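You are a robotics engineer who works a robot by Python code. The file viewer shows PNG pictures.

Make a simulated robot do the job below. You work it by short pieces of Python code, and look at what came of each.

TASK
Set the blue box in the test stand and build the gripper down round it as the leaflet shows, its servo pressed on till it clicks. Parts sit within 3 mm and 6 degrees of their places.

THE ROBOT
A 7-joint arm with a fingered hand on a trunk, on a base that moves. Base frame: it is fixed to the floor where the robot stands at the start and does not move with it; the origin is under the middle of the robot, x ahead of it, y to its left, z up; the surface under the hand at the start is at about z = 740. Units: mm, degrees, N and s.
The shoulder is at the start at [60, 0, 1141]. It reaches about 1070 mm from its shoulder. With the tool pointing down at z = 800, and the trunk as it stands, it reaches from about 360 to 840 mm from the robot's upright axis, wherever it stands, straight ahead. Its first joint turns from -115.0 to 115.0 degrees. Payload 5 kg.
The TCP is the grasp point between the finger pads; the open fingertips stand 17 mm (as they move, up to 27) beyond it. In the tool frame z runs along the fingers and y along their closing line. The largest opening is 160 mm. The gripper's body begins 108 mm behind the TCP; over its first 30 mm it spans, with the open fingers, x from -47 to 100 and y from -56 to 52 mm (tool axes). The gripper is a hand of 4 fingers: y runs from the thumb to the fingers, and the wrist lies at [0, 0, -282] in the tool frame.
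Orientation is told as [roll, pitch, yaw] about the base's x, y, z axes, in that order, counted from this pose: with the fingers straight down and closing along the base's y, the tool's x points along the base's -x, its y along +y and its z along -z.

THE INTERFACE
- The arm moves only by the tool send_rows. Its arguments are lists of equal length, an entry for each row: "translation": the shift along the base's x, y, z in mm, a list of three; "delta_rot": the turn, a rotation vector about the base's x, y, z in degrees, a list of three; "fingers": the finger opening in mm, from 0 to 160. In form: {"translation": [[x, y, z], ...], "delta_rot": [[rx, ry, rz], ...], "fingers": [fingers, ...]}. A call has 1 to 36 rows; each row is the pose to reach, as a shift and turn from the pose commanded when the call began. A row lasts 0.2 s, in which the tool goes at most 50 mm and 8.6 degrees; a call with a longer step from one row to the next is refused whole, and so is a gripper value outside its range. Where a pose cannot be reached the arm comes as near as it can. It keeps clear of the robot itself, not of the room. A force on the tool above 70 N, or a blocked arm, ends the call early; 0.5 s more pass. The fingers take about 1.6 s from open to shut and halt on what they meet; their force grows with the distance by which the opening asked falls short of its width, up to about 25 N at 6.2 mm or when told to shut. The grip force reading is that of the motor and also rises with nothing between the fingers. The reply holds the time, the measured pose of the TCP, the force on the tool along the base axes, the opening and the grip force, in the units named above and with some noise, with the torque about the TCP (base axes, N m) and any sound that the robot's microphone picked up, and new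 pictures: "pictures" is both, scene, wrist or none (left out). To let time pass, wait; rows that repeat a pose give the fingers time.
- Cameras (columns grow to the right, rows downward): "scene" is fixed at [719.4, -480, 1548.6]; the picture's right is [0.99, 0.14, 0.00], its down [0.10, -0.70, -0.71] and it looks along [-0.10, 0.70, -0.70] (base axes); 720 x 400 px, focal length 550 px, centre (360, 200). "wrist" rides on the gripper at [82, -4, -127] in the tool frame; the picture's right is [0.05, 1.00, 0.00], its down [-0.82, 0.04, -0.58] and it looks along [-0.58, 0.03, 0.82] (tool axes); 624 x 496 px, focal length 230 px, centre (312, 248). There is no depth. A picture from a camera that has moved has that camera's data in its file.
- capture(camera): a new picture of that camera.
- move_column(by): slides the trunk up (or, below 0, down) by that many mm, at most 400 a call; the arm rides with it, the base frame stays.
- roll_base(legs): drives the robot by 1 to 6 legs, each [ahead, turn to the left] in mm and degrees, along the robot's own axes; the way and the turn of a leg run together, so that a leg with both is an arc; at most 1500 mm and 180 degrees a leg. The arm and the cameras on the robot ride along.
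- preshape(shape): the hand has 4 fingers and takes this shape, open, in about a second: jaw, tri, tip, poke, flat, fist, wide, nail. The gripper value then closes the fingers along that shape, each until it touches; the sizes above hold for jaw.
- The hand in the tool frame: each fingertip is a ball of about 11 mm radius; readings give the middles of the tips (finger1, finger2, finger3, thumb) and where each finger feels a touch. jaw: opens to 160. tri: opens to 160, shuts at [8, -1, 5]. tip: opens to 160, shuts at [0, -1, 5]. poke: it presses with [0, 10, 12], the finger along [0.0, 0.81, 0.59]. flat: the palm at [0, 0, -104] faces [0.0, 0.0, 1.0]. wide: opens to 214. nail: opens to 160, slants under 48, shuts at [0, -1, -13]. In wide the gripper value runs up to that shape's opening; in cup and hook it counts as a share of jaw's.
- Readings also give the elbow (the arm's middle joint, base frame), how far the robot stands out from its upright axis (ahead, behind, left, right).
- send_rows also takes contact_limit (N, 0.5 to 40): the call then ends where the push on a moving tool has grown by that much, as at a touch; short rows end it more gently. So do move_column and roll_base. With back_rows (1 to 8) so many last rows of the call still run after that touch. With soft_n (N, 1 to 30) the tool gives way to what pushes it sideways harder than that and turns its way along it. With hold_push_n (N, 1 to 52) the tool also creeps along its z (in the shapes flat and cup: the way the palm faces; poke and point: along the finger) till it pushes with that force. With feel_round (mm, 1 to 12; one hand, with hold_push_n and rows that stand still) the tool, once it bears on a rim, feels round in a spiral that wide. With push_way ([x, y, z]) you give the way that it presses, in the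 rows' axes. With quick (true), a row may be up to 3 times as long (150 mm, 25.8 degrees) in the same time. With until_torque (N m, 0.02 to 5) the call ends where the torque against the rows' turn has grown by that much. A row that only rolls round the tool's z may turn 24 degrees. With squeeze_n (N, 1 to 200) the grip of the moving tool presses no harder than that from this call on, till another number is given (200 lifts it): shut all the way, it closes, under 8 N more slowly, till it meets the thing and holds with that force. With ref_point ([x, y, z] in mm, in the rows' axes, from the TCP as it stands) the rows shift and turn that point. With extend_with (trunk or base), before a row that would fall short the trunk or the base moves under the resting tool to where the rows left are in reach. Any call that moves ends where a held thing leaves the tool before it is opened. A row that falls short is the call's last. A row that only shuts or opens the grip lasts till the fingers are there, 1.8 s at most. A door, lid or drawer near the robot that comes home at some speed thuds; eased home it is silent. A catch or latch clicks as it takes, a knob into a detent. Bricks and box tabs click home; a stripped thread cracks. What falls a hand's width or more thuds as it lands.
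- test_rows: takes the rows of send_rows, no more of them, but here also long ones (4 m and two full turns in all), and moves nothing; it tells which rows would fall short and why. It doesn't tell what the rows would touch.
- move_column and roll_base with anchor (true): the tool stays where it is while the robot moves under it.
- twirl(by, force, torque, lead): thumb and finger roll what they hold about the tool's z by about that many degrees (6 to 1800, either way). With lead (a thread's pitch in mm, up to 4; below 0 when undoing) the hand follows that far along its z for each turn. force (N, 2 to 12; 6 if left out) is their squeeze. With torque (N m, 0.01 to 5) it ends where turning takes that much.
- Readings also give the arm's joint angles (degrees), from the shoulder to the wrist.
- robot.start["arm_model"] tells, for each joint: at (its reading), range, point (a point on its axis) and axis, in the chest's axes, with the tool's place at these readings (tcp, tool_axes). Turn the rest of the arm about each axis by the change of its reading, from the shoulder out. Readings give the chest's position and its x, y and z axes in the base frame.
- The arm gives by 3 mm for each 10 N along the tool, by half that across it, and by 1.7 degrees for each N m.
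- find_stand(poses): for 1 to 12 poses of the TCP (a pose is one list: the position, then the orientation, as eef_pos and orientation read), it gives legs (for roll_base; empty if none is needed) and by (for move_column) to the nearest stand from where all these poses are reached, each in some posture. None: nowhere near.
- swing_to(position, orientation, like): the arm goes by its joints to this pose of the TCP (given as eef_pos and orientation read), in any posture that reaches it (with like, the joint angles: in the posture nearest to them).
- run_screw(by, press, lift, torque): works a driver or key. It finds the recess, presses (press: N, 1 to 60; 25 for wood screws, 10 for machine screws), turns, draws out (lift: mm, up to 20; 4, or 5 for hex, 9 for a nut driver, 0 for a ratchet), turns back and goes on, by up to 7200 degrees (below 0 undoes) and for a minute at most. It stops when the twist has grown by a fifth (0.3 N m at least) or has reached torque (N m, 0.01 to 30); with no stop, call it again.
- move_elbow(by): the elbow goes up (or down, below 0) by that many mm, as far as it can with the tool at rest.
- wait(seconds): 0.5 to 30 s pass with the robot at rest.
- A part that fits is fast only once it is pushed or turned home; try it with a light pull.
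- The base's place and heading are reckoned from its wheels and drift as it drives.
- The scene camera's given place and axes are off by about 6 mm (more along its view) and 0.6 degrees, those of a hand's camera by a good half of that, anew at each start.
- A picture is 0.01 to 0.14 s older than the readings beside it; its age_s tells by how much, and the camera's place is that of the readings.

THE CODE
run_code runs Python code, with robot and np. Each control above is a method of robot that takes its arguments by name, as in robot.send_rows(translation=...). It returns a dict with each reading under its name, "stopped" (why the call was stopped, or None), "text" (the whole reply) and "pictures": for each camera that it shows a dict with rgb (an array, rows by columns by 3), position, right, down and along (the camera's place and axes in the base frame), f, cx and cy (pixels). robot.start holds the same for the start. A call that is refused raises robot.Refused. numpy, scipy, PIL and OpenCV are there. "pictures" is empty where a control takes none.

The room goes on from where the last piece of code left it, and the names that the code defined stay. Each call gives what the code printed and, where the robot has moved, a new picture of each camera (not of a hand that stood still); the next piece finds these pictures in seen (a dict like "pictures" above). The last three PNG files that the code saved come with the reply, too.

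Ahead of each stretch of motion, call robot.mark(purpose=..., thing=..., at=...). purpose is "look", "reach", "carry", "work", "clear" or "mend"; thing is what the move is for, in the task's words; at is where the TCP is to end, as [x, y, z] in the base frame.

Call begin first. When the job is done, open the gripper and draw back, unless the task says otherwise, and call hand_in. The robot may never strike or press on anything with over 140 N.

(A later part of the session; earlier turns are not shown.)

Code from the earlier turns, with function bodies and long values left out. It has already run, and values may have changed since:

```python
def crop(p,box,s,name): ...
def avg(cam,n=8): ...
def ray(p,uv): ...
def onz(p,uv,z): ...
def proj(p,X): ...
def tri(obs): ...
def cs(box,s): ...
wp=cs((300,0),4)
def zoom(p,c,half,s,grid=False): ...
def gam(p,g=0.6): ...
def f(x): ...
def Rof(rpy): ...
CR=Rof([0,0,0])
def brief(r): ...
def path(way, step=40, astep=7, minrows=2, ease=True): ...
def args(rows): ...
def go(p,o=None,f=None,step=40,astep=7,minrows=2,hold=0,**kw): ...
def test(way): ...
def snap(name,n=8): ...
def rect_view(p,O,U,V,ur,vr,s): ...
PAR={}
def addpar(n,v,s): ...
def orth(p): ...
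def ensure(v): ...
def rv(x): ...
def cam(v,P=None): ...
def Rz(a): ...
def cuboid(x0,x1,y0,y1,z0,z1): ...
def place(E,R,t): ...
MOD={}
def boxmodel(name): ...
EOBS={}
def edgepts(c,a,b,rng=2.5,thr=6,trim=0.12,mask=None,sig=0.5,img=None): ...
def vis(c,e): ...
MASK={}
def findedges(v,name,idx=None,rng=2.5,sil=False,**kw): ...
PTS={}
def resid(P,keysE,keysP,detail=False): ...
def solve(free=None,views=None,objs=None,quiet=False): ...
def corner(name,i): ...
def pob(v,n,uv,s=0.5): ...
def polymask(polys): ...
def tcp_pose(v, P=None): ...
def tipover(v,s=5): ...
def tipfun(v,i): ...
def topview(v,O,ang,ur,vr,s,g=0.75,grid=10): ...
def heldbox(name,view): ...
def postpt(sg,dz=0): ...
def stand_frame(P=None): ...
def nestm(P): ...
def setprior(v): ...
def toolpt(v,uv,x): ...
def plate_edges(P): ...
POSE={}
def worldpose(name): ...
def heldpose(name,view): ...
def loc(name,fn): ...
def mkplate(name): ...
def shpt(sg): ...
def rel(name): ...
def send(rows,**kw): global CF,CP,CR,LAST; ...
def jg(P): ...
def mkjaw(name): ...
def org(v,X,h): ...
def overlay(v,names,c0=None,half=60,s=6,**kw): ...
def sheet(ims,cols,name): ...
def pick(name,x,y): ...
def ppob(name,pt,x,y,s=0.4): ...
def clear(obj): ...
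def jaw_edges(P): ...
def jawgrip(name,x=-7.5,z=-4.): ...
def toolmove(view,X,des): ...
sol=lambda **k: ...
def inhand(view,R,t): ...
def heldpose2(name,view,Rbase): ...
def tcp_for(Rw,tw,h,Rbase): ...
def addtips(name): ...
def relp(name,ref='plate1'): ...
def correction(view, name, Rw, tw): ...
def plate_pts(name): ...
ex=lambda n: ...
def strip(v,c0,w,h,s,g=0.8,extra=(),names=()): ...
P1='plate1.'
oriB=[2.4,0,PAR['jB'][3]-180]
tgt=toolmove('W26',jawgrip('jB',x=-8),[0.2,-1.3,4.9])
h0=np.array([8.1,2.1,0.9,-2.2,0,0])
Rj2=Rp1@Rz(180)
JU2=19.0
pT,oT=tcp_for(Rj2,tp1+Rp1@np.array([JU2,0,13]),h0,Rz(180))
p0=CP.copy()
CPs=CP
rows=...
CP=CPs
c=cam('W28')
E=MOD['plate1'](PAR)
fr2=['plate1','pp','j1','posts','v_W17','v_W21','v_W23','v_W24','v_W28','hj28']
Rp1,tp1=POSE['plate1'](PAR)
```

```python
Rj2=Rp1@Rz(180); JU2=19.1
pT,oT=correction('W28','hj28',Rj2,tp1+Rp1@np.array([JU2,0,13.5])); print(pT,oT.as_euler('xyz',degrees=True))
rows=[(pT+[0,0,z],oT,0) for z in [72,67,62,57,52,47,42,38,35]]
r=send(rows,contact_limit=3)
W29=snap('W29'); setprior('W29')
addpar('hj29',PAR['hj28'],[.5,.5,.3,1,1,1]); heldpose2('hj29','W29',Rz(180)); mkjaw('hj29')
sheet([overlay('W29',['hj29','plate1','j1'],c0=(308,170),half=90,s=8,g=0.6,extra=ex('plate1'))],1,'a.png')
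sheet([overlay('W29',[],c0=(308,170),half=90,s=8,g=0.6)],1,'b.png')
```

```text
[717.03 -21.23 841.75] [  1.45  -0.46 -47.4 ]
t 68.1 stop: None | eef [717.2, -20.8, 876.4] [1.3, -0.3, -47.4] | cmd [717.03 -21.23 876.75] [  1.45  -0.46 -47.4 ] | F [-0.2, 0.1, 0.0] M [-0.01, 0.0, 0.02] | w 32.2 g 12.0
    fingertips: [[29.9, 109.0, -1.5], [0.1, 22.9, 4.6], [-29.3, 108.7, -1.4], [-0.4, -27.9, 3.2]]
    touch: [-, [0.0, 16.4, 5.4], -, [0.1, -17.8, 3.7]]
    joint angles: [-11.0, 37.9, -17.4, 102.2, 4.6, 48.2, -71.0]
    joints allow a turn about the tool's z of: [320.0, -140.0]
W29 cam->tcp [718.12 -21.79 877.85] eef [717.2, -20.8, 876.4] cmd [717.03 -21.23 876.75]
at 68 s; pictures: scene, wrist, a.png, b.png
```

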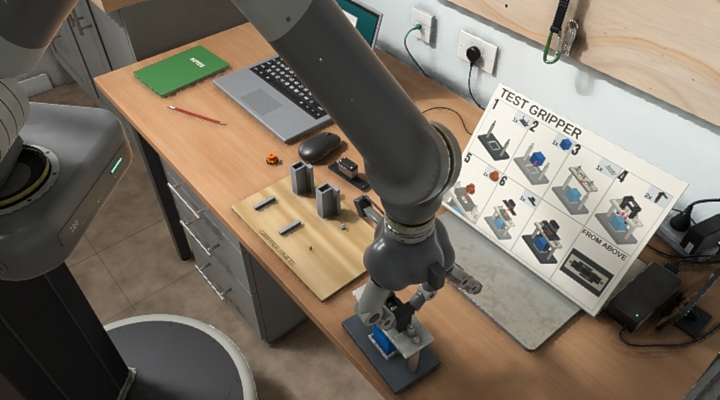

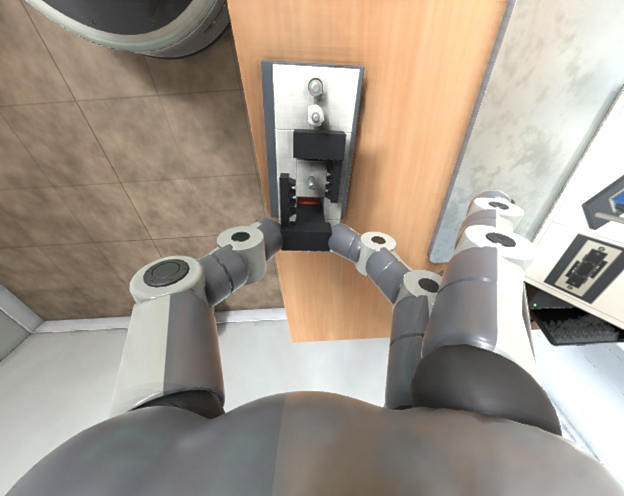

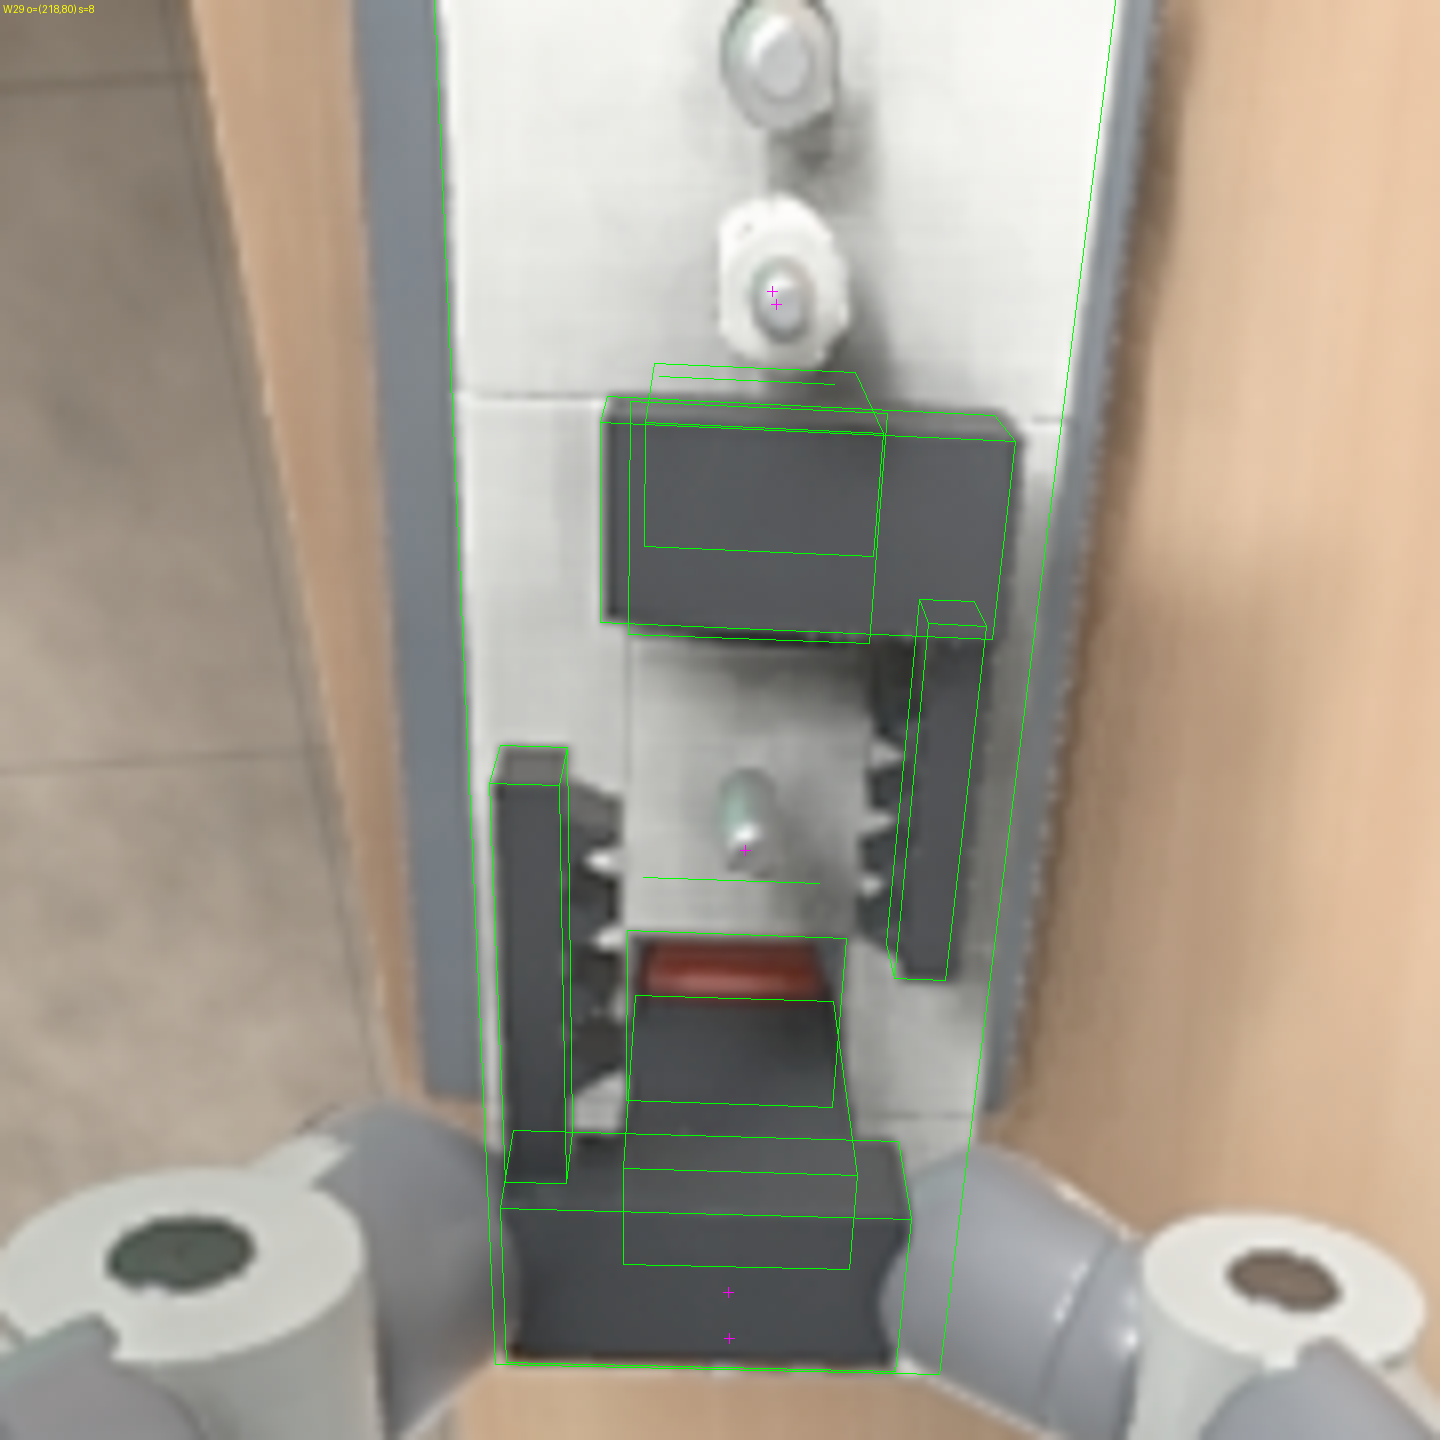

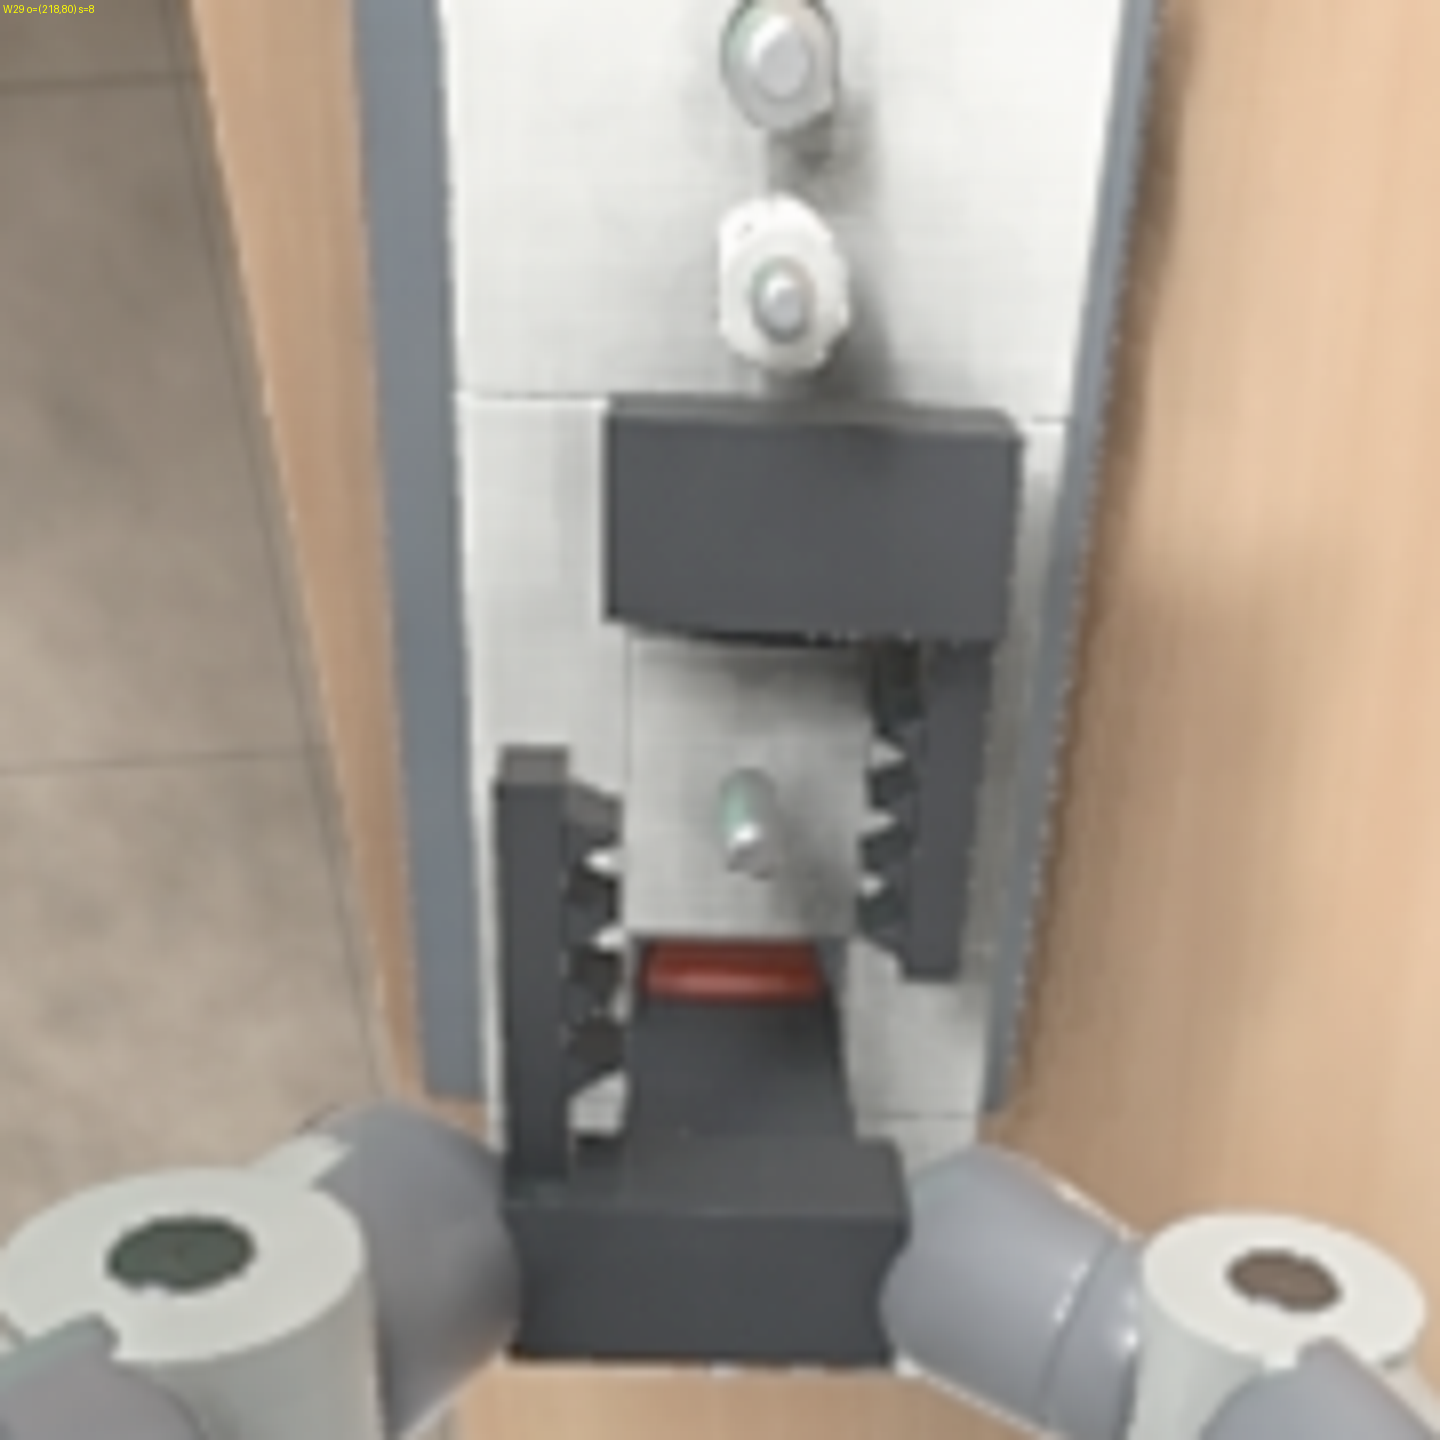

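```python
for n,x,y,s in [('posts.1',782,60,.35),(P1+'stm',784,303,.35),(P1+'shm',783,290,.35),(P1+'ax',748,850,.5),(P1+'16',629,934,.35),(P1+'19',848,940,.35),
   ('j1.0',604,417,.4),('j1.3',1023,441,.4),('j1.1',604,620,.35),('j1.2',1002,638,.5),('j1.26',955,980,.35),('j1.25',902,979,.35),('j1.4',612,394,.35),('j1.7',1006,413,.4)]: ppob('b.png',n,x,y,s)
EOBS[('W29','plate1',17)]=np.array([pick('b.png',x,y)[1] for x,y in((875,1114),(915,1114),(960,1115))])
EOBS[('W29','plate1',15)]=np.array([pick('b.png',x,y)[1] for x,y in((480,395),(580,399),(1045,419))])
for k in [('W28','plate1',2)]: EOBS[k]=EOBS[k][:10]
solve(free=['v_W29','j1'],quiet=True); print(relp('j1'),relp('hj29'),tcp_pose('W29')[1]-CP)
pT,oT2=correction('W29','hj29',Rj2,tp1+Rp1@np.array([JU2,0,13.5])); print(pT,oT2.as_euler('xyz',degrees=True))
rows=[(pT+[0,0,z],oT,0) for z in [31,27,23,19,15,11,8,6,4.5,3,1.5]]
r=send(rows,contact_limit=3)
W30=snap('W30'); setprior('W30')
addpar('hj30',PAR['hj28'],[.5,.5,.3,1,1,1]); heldpose2('hj30','W30',Rz(180)); mkjaw('hj30')
sheet([overlay('W30',['hj30','plate1','j1'],c0=(308,170),half=90,s=8,g=0.6,extra=ex('plate1'))],1,'a.png')
```

```text
(array([-18.83,   0.51,  13.88]), array([ 0.  ,  0.  , -0.05])) (array([18.29, -0.32, 47.37]), array([   0.07,   -0.18, -179.91])) [ 0.09 -0.45 -0.71]
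[717.8  -21.61 842.91] [  1.53  -0.64 -47.48]
t 70.8 stop: stopped in row 11: the force on the tool changed by as much as was asked; the commanded pose now lies on the row's line, as far along as the tool got | eef [719.0, -20.4, 848.2] [1.3, -0.3, -47.4] | cmd [717.8  -21.61 848.2 ] [  1.45  -0.46 -47.4 ] | F [-0.4, 0.6, 0.0] M [0.05, -0.01, -0.01] | w 31.8 g 11.9
    fingertips: [[30.6, 101.7, 2.4], [0.1, 22.9, 4.6], [-29.9, 102.4, 2.7], [-0.4, -27.9, 3.2]]
    touch: [-, [0.8, 16.9, 5.9], -, [-0.2, -18.1, 4.2]]
    joint angles: [-9.9, 40.8, -16.0, 102.1, 6.4, 44.8, -70.7]
    joints allow a turn about the tool's z of: [310.0, -140.0]
    stopped in row 11: the force on the tool changed by as much as was asked; the commanded pose now lies on the row's line, as far along as the tool got
W30 cam->tcp [719.12 -22.99 848.05] eef [719.0, -20.4, 848.2] cmd [717.8  -21.61 848.2 ]
at 71 s; pictures: scene, wrist, a.png
```

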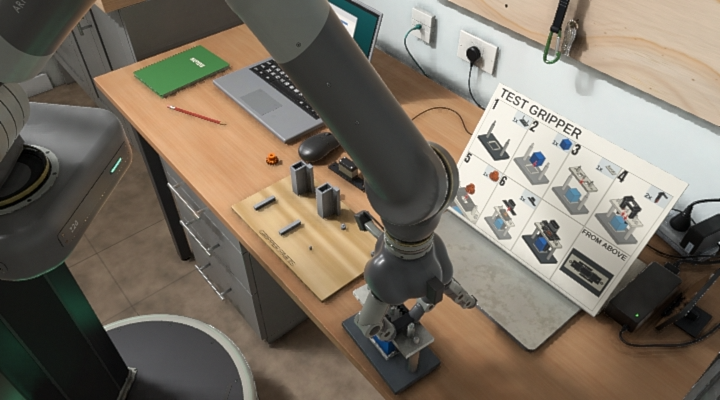

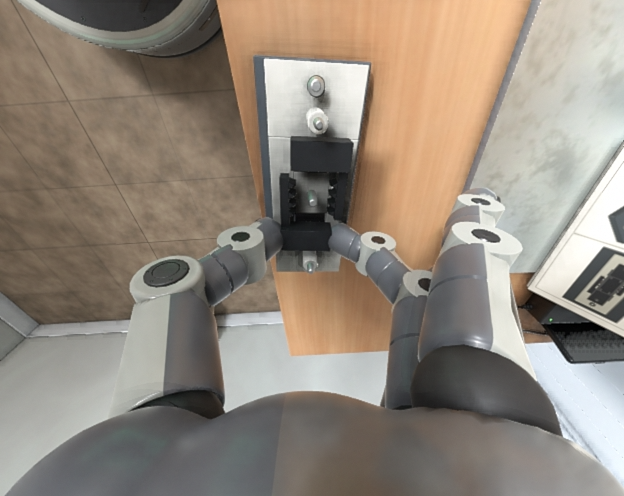

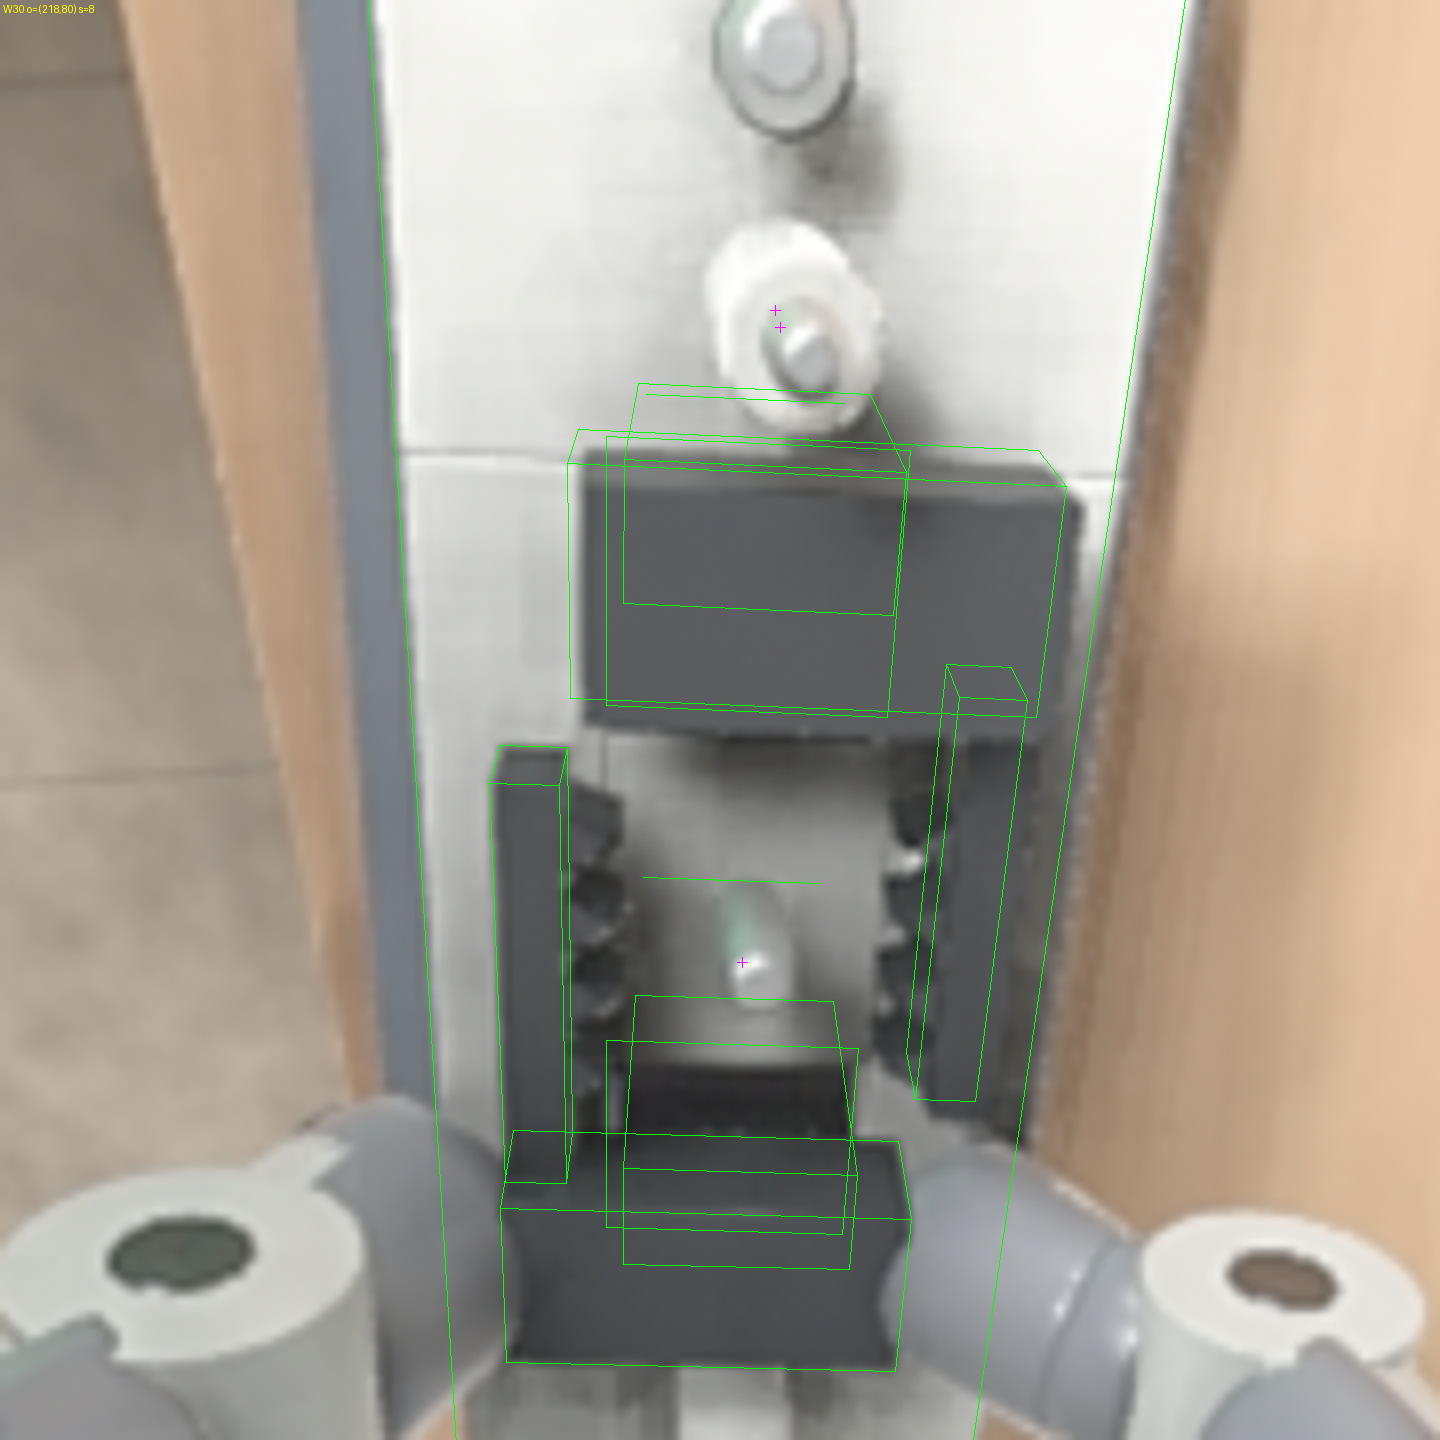

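```python
p0=CP.copy()
robot.mark(purpose="clear",thing="second jaw",at=(p0+[0,0,50]).tolist())
r=send([(p0+[0,0,1.2],CR,44.)])
W31=snap('W31'); setprior('W31')
rows=path([(p0+[0,0,50],CR,52)],step=20); r=send(rows)
W32=snap('W32'); setprior('W32')
addpar('j2',np.r_[tp1+Rp1@np.array([JU2,0,14]),PAR['plate1'][3]+180],[3,3,3,3]); worldpose('j2'); mkjaw('j2')
sheet([strip(v,c0,50,100,8,g=0.6,names=['j1','j2'],extra=ex('plate1')) for v,c0 in(('W31',(312,175)),('W32',(312,160)))],2,'a.png')
sheet([strip(v,c0,50,100,8,g=0.6) for v,c0 in(('W31',(312,175)),('W32',(312,160)))],2,'b.png')
```

```text
t 71.5 stop: None | eef [719.8, -21.3, 848.3] [1.3, -0.3, -47.4] | cmd [717.8  -21.61 849.4 ] [  1.45  -0.46 -47.4 ] | F [-0.9, -0.3, 0.3] M [-0.02, 0.02, -0.03] | w 35.9 g 0.0
    fingertips: [[29.7, 103.9, 1.7], [0.2, 25.8, 6.0], [-29.9, 102.4, 2.7], [0.4, -30.4, 4.2]]
    touch: [-, [2.4, 20.1, 12.2], -, -]
    joint angles: [-10.0, 40.7, -16.1, 102.1, 6.3, 45.0, -70.7]
    joints allow a turn about the tool's z of: [310.0, -140.0]
W31 cam->tcp [719.02 -21.69 849.45] eef [719.8, -21.3, 848.3] cmd [717.8  -21.61 849.4 ]
t 72.9 stop: None | eef [718.1, -22.8, 897.0] [1.3, -0.3, -47.4] | cmd [717.8  -21.61 898.2 ] [  1.45  -0.46 -47.4 ] | F [0.0, 0.1, -0.5] M [-0.01, 0.02, 0.01] | w 51.6 g 0.1
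    fingertips: [[30.5, 124.2, -15.1], [-0.2, 35.4, 6.1], [-29.8, 119.6, -11.8], [0.3, -38.3, 4.5]]
    joint angles: [-10.9, 35.9, -17.4, 101.8, 2.5, 50.8, -70.7]
    joints allow a turn about the tool's z of: [320.0, -140.0]
W32 cam->tcp [719.12 -22.29 898.25] eef [718.1, -22.8, 897.0] cmd [717.8  -21.61 898.2 ]
at 73 s; pictures: scene, wrist, a.png, b.png
```

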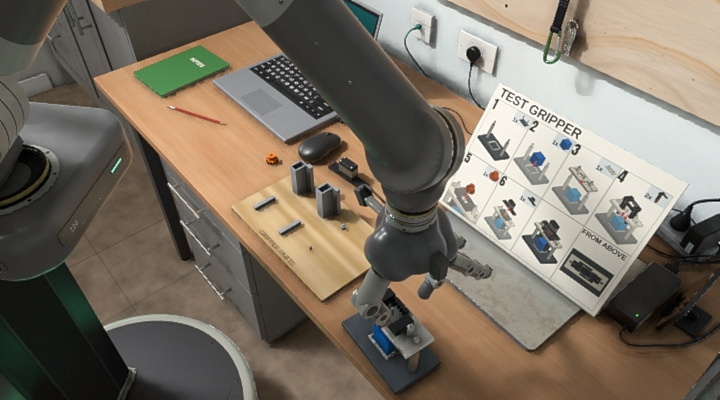

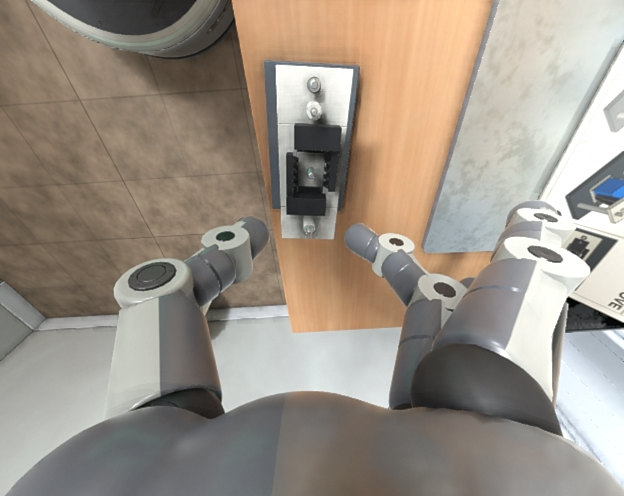

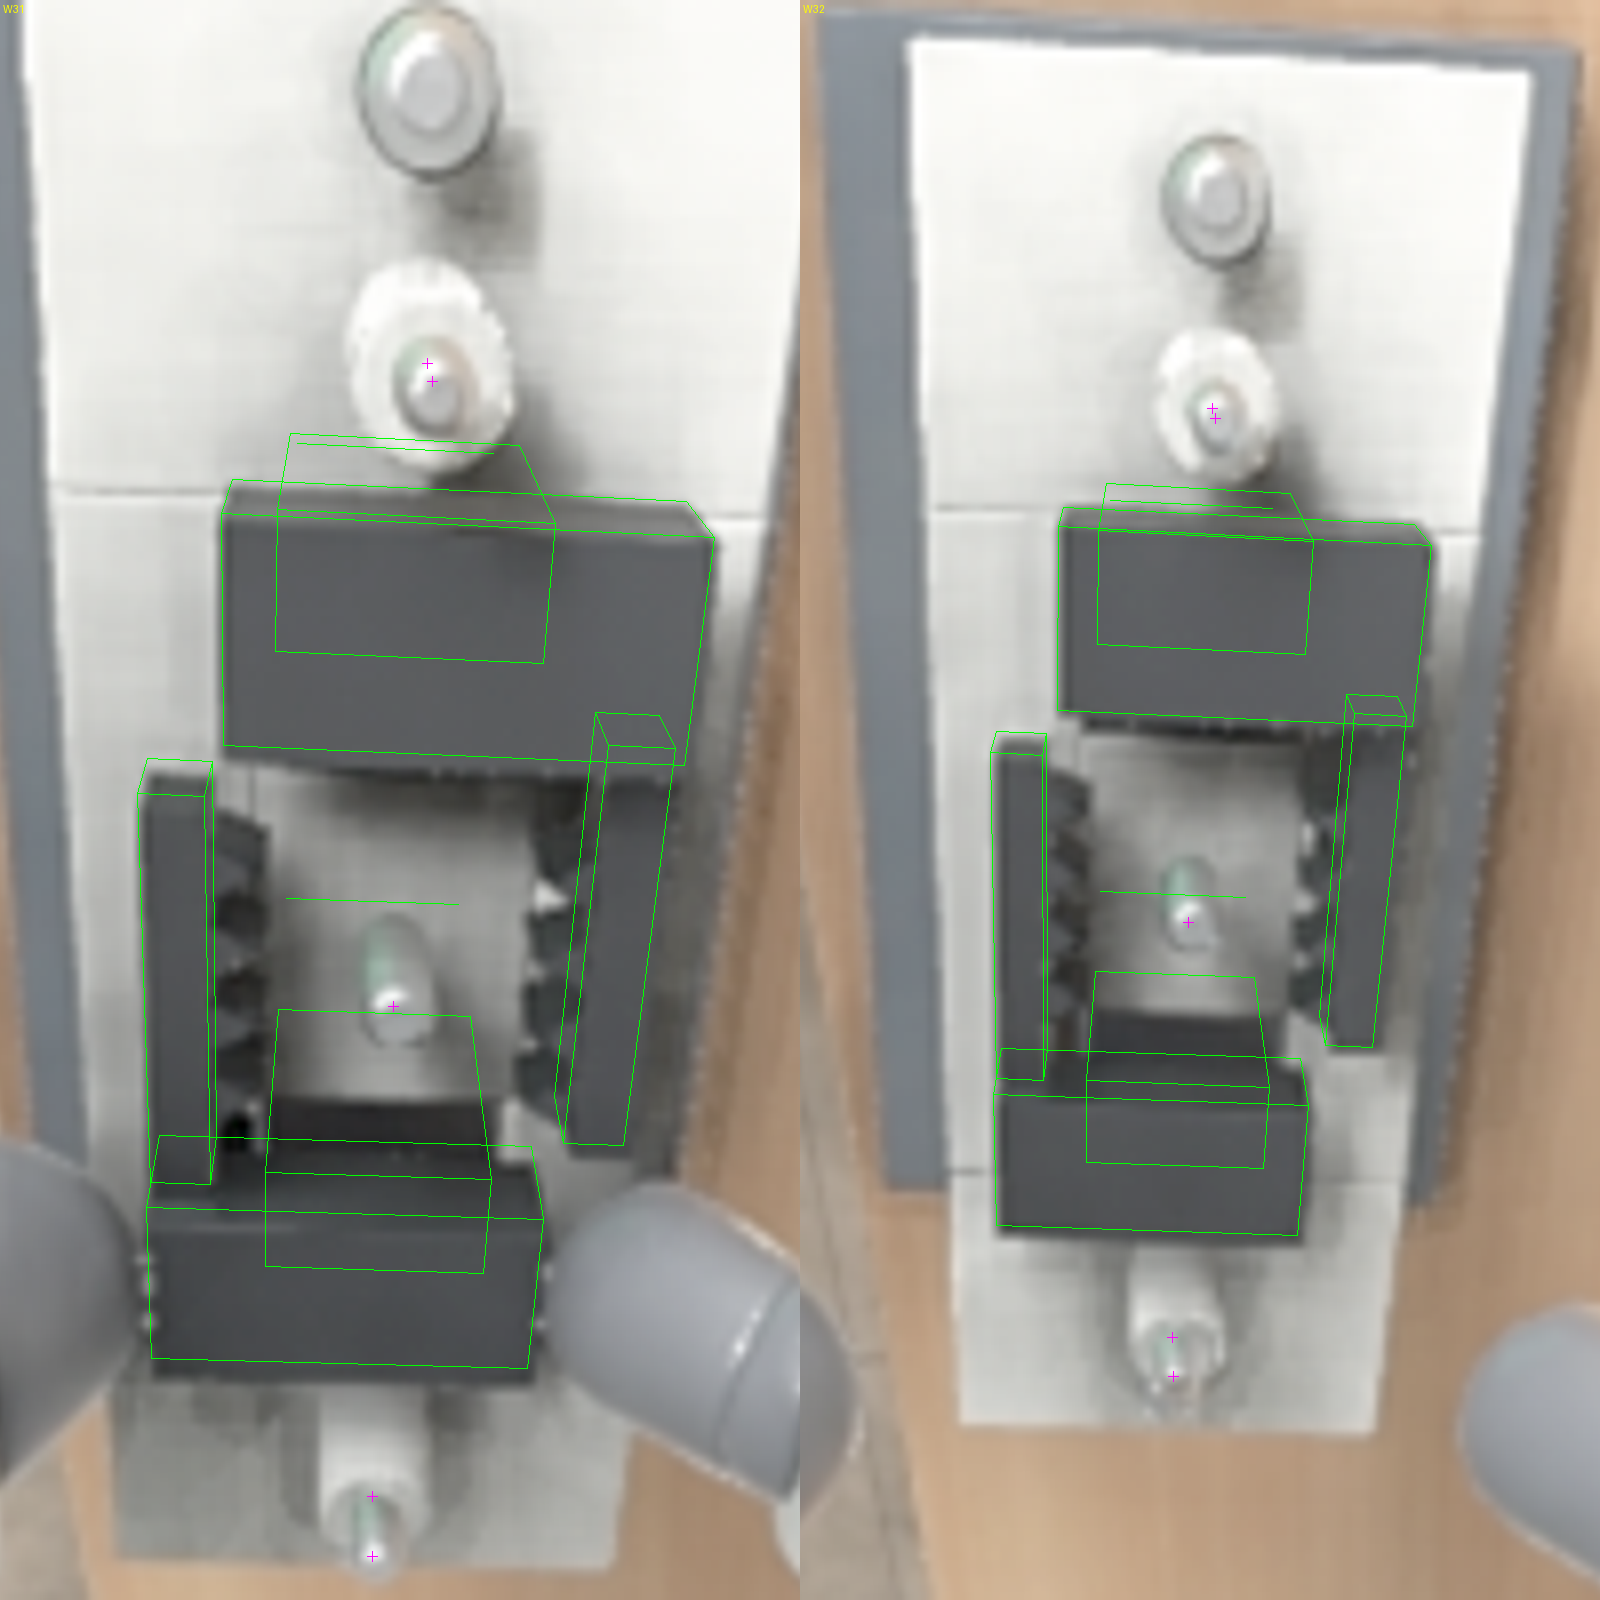

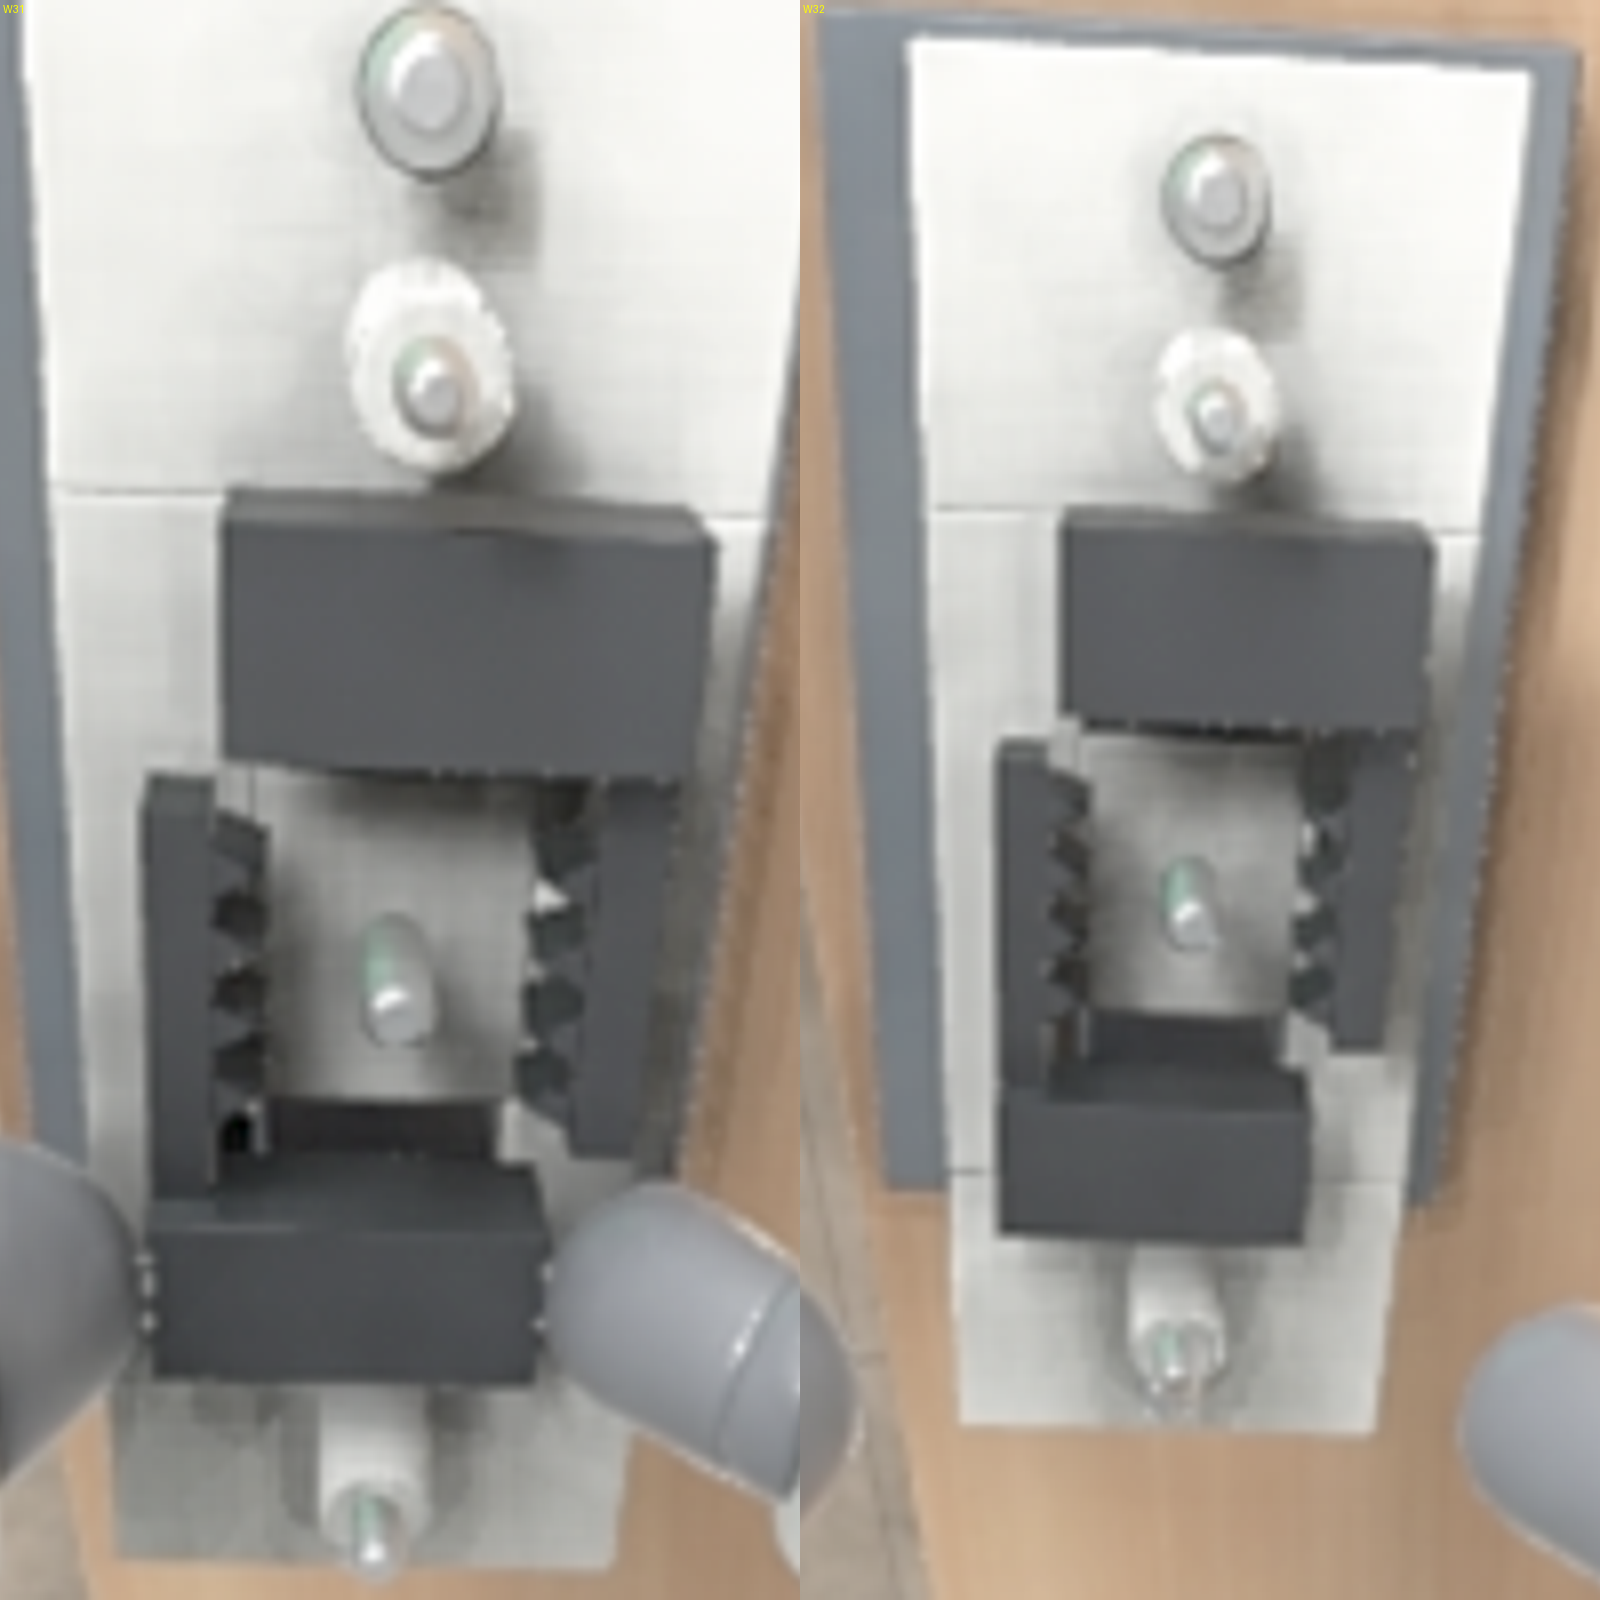

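```python
clear('hj28')
for n,x,y,s in [('posts.1',432,93,.35),(P1+'stm',434,392,.35),(P1+'shm',432,375,.4),(P1+'ax',397,1014,.5),(P1+'19',505,1104,.4),(P1+'stp',375,1560,.6),(P1+'shp',374,1515,.6),
   ('j1.0',221,520,.4),('j1.3',721,545,.4),('j1.1',224,755,.35),('j1.26',631,1159,.35),('j1.25',571,1156,.35),('j1.4',232,485,.35),('j1.7',695,509,.4),
   ('j2.2',149,1226,.4),('j2.1',547,1232,.4),('j2.0',532,1387,.4),('j2.3',153,1378,.4),('j2.5',533,1166,.35),('j2.30',148,774,.35),('j2.29',214,777,.35),
   ('posts.1',1219,197,.35),(P1+'stm',1218,420,.35),(P1+'shm',1216,410,.4),(P1+'ax',1190,924,.5),(P1+'19',1287,1016,.4),(P1+'13',1080,729,.4),(P1+'1',960,1423,.5),(P1+'2',1374,1434,.5),
   ('j1.0',1059,524,.4),('j1.3',1437,547,.4),('j1.1',1061,712,.35),('j1.26',1384,1053,.35),('j1.25',1333,1051,.35),('j1.4',1066,505,.35),('j1.7',1421,524,.4),
   ('j2.2',998,1098,.4),('j2.1',1312,1106,.4),('j2.0',1303,1246,.4),('j2.3',999,1235,.4),('j2.5',1304,1067,.35),('j2.30',1000,738,.35),('j2.29',1049,740,.35)]: ppob('b.png',n,x,y,s)
EOBS[('W31','plate1',15)]=np.array([pick('b.png',x,y)[1] for x,y in((80,489),(190,494),(740,517))])
EOBS[('W32','plate1',15)]=np.array([pick('b.png',x,y)[1] for x,y in((950,507),(1030,510),(1460,532))])
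EOBS[('W32','plate1',17)]=np.array([pick('b.png',x,y)[1] for x,y in((970,1170),(1330,1180),(1385,1181))])
for v in('W31','W32'):
    MASK[v]=polymask([[(230,215),(285,215),(285,300),(230,300)],[(330,140),(400,140),(400,300),(330,300)]]); c=cam(v); E=MOD['plate1'](PAR)
    for i in(0,2): EOBS[(v,'plate1',i)]=edgepts(c,E[i][0],E[i][1],rng=2,mask=MASK[v])
fr2=['plate1','pp','j1','j2','posts','v_W17','v_W21','v_W23','v_W24','v_W28','v_W29','v_W31','v_W32']
solve(free=fr2,quiet=True); Rp1,tp1=POSE['plate1'](PAR)
print(PAR['plate1'],PAR['pp'],relp('j1'),relp('j2'))
R,t=POSE['jB'](PAR); R2,t2=POSE['jA'](PAR)
sheet([topview('W26',t+[0,0,-4.2],PAR['jB'][3],(-5,38),(5,23),30,g=0.5,grid=5),topview('W19',t2+[0,0,-4.2],PAR['jA'][3],(-5,38),(5,23),30,g=0.5,grid=5)],1,'a.png')
G0=np.array([400,403,750.])
G0=tri([(cam('W26'),(328.5,38)),(cam('W12'),(150+292/4,50+1161/4)),(cam('W1'),wp(1020,286))])[0]; print(G0)
sheet([overlay(v,[],c0=G0-[0,0,8],half=h,s=s,g=1.0) for v,h,s in[('W25',30,8),('W26',40,6),('W12',24,10),('W11',20,12),('W1',24,10),('S_W3',12,20)]],3,'b.png')
```

```text
[700.87  -0.43 829.17 -47.25] [14.98 44.13 28.35 20.62] (array([-18.91,   0.6 ,  14.08]), array([ 0.  ,  0.  , -0.07])) (array([19.35,  0.07, 14.63]), array([  0.  ,   0.  , 179.93]))
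[395.92 416.74 758.01]
at 73 s; pictures: a.png, b.png
```

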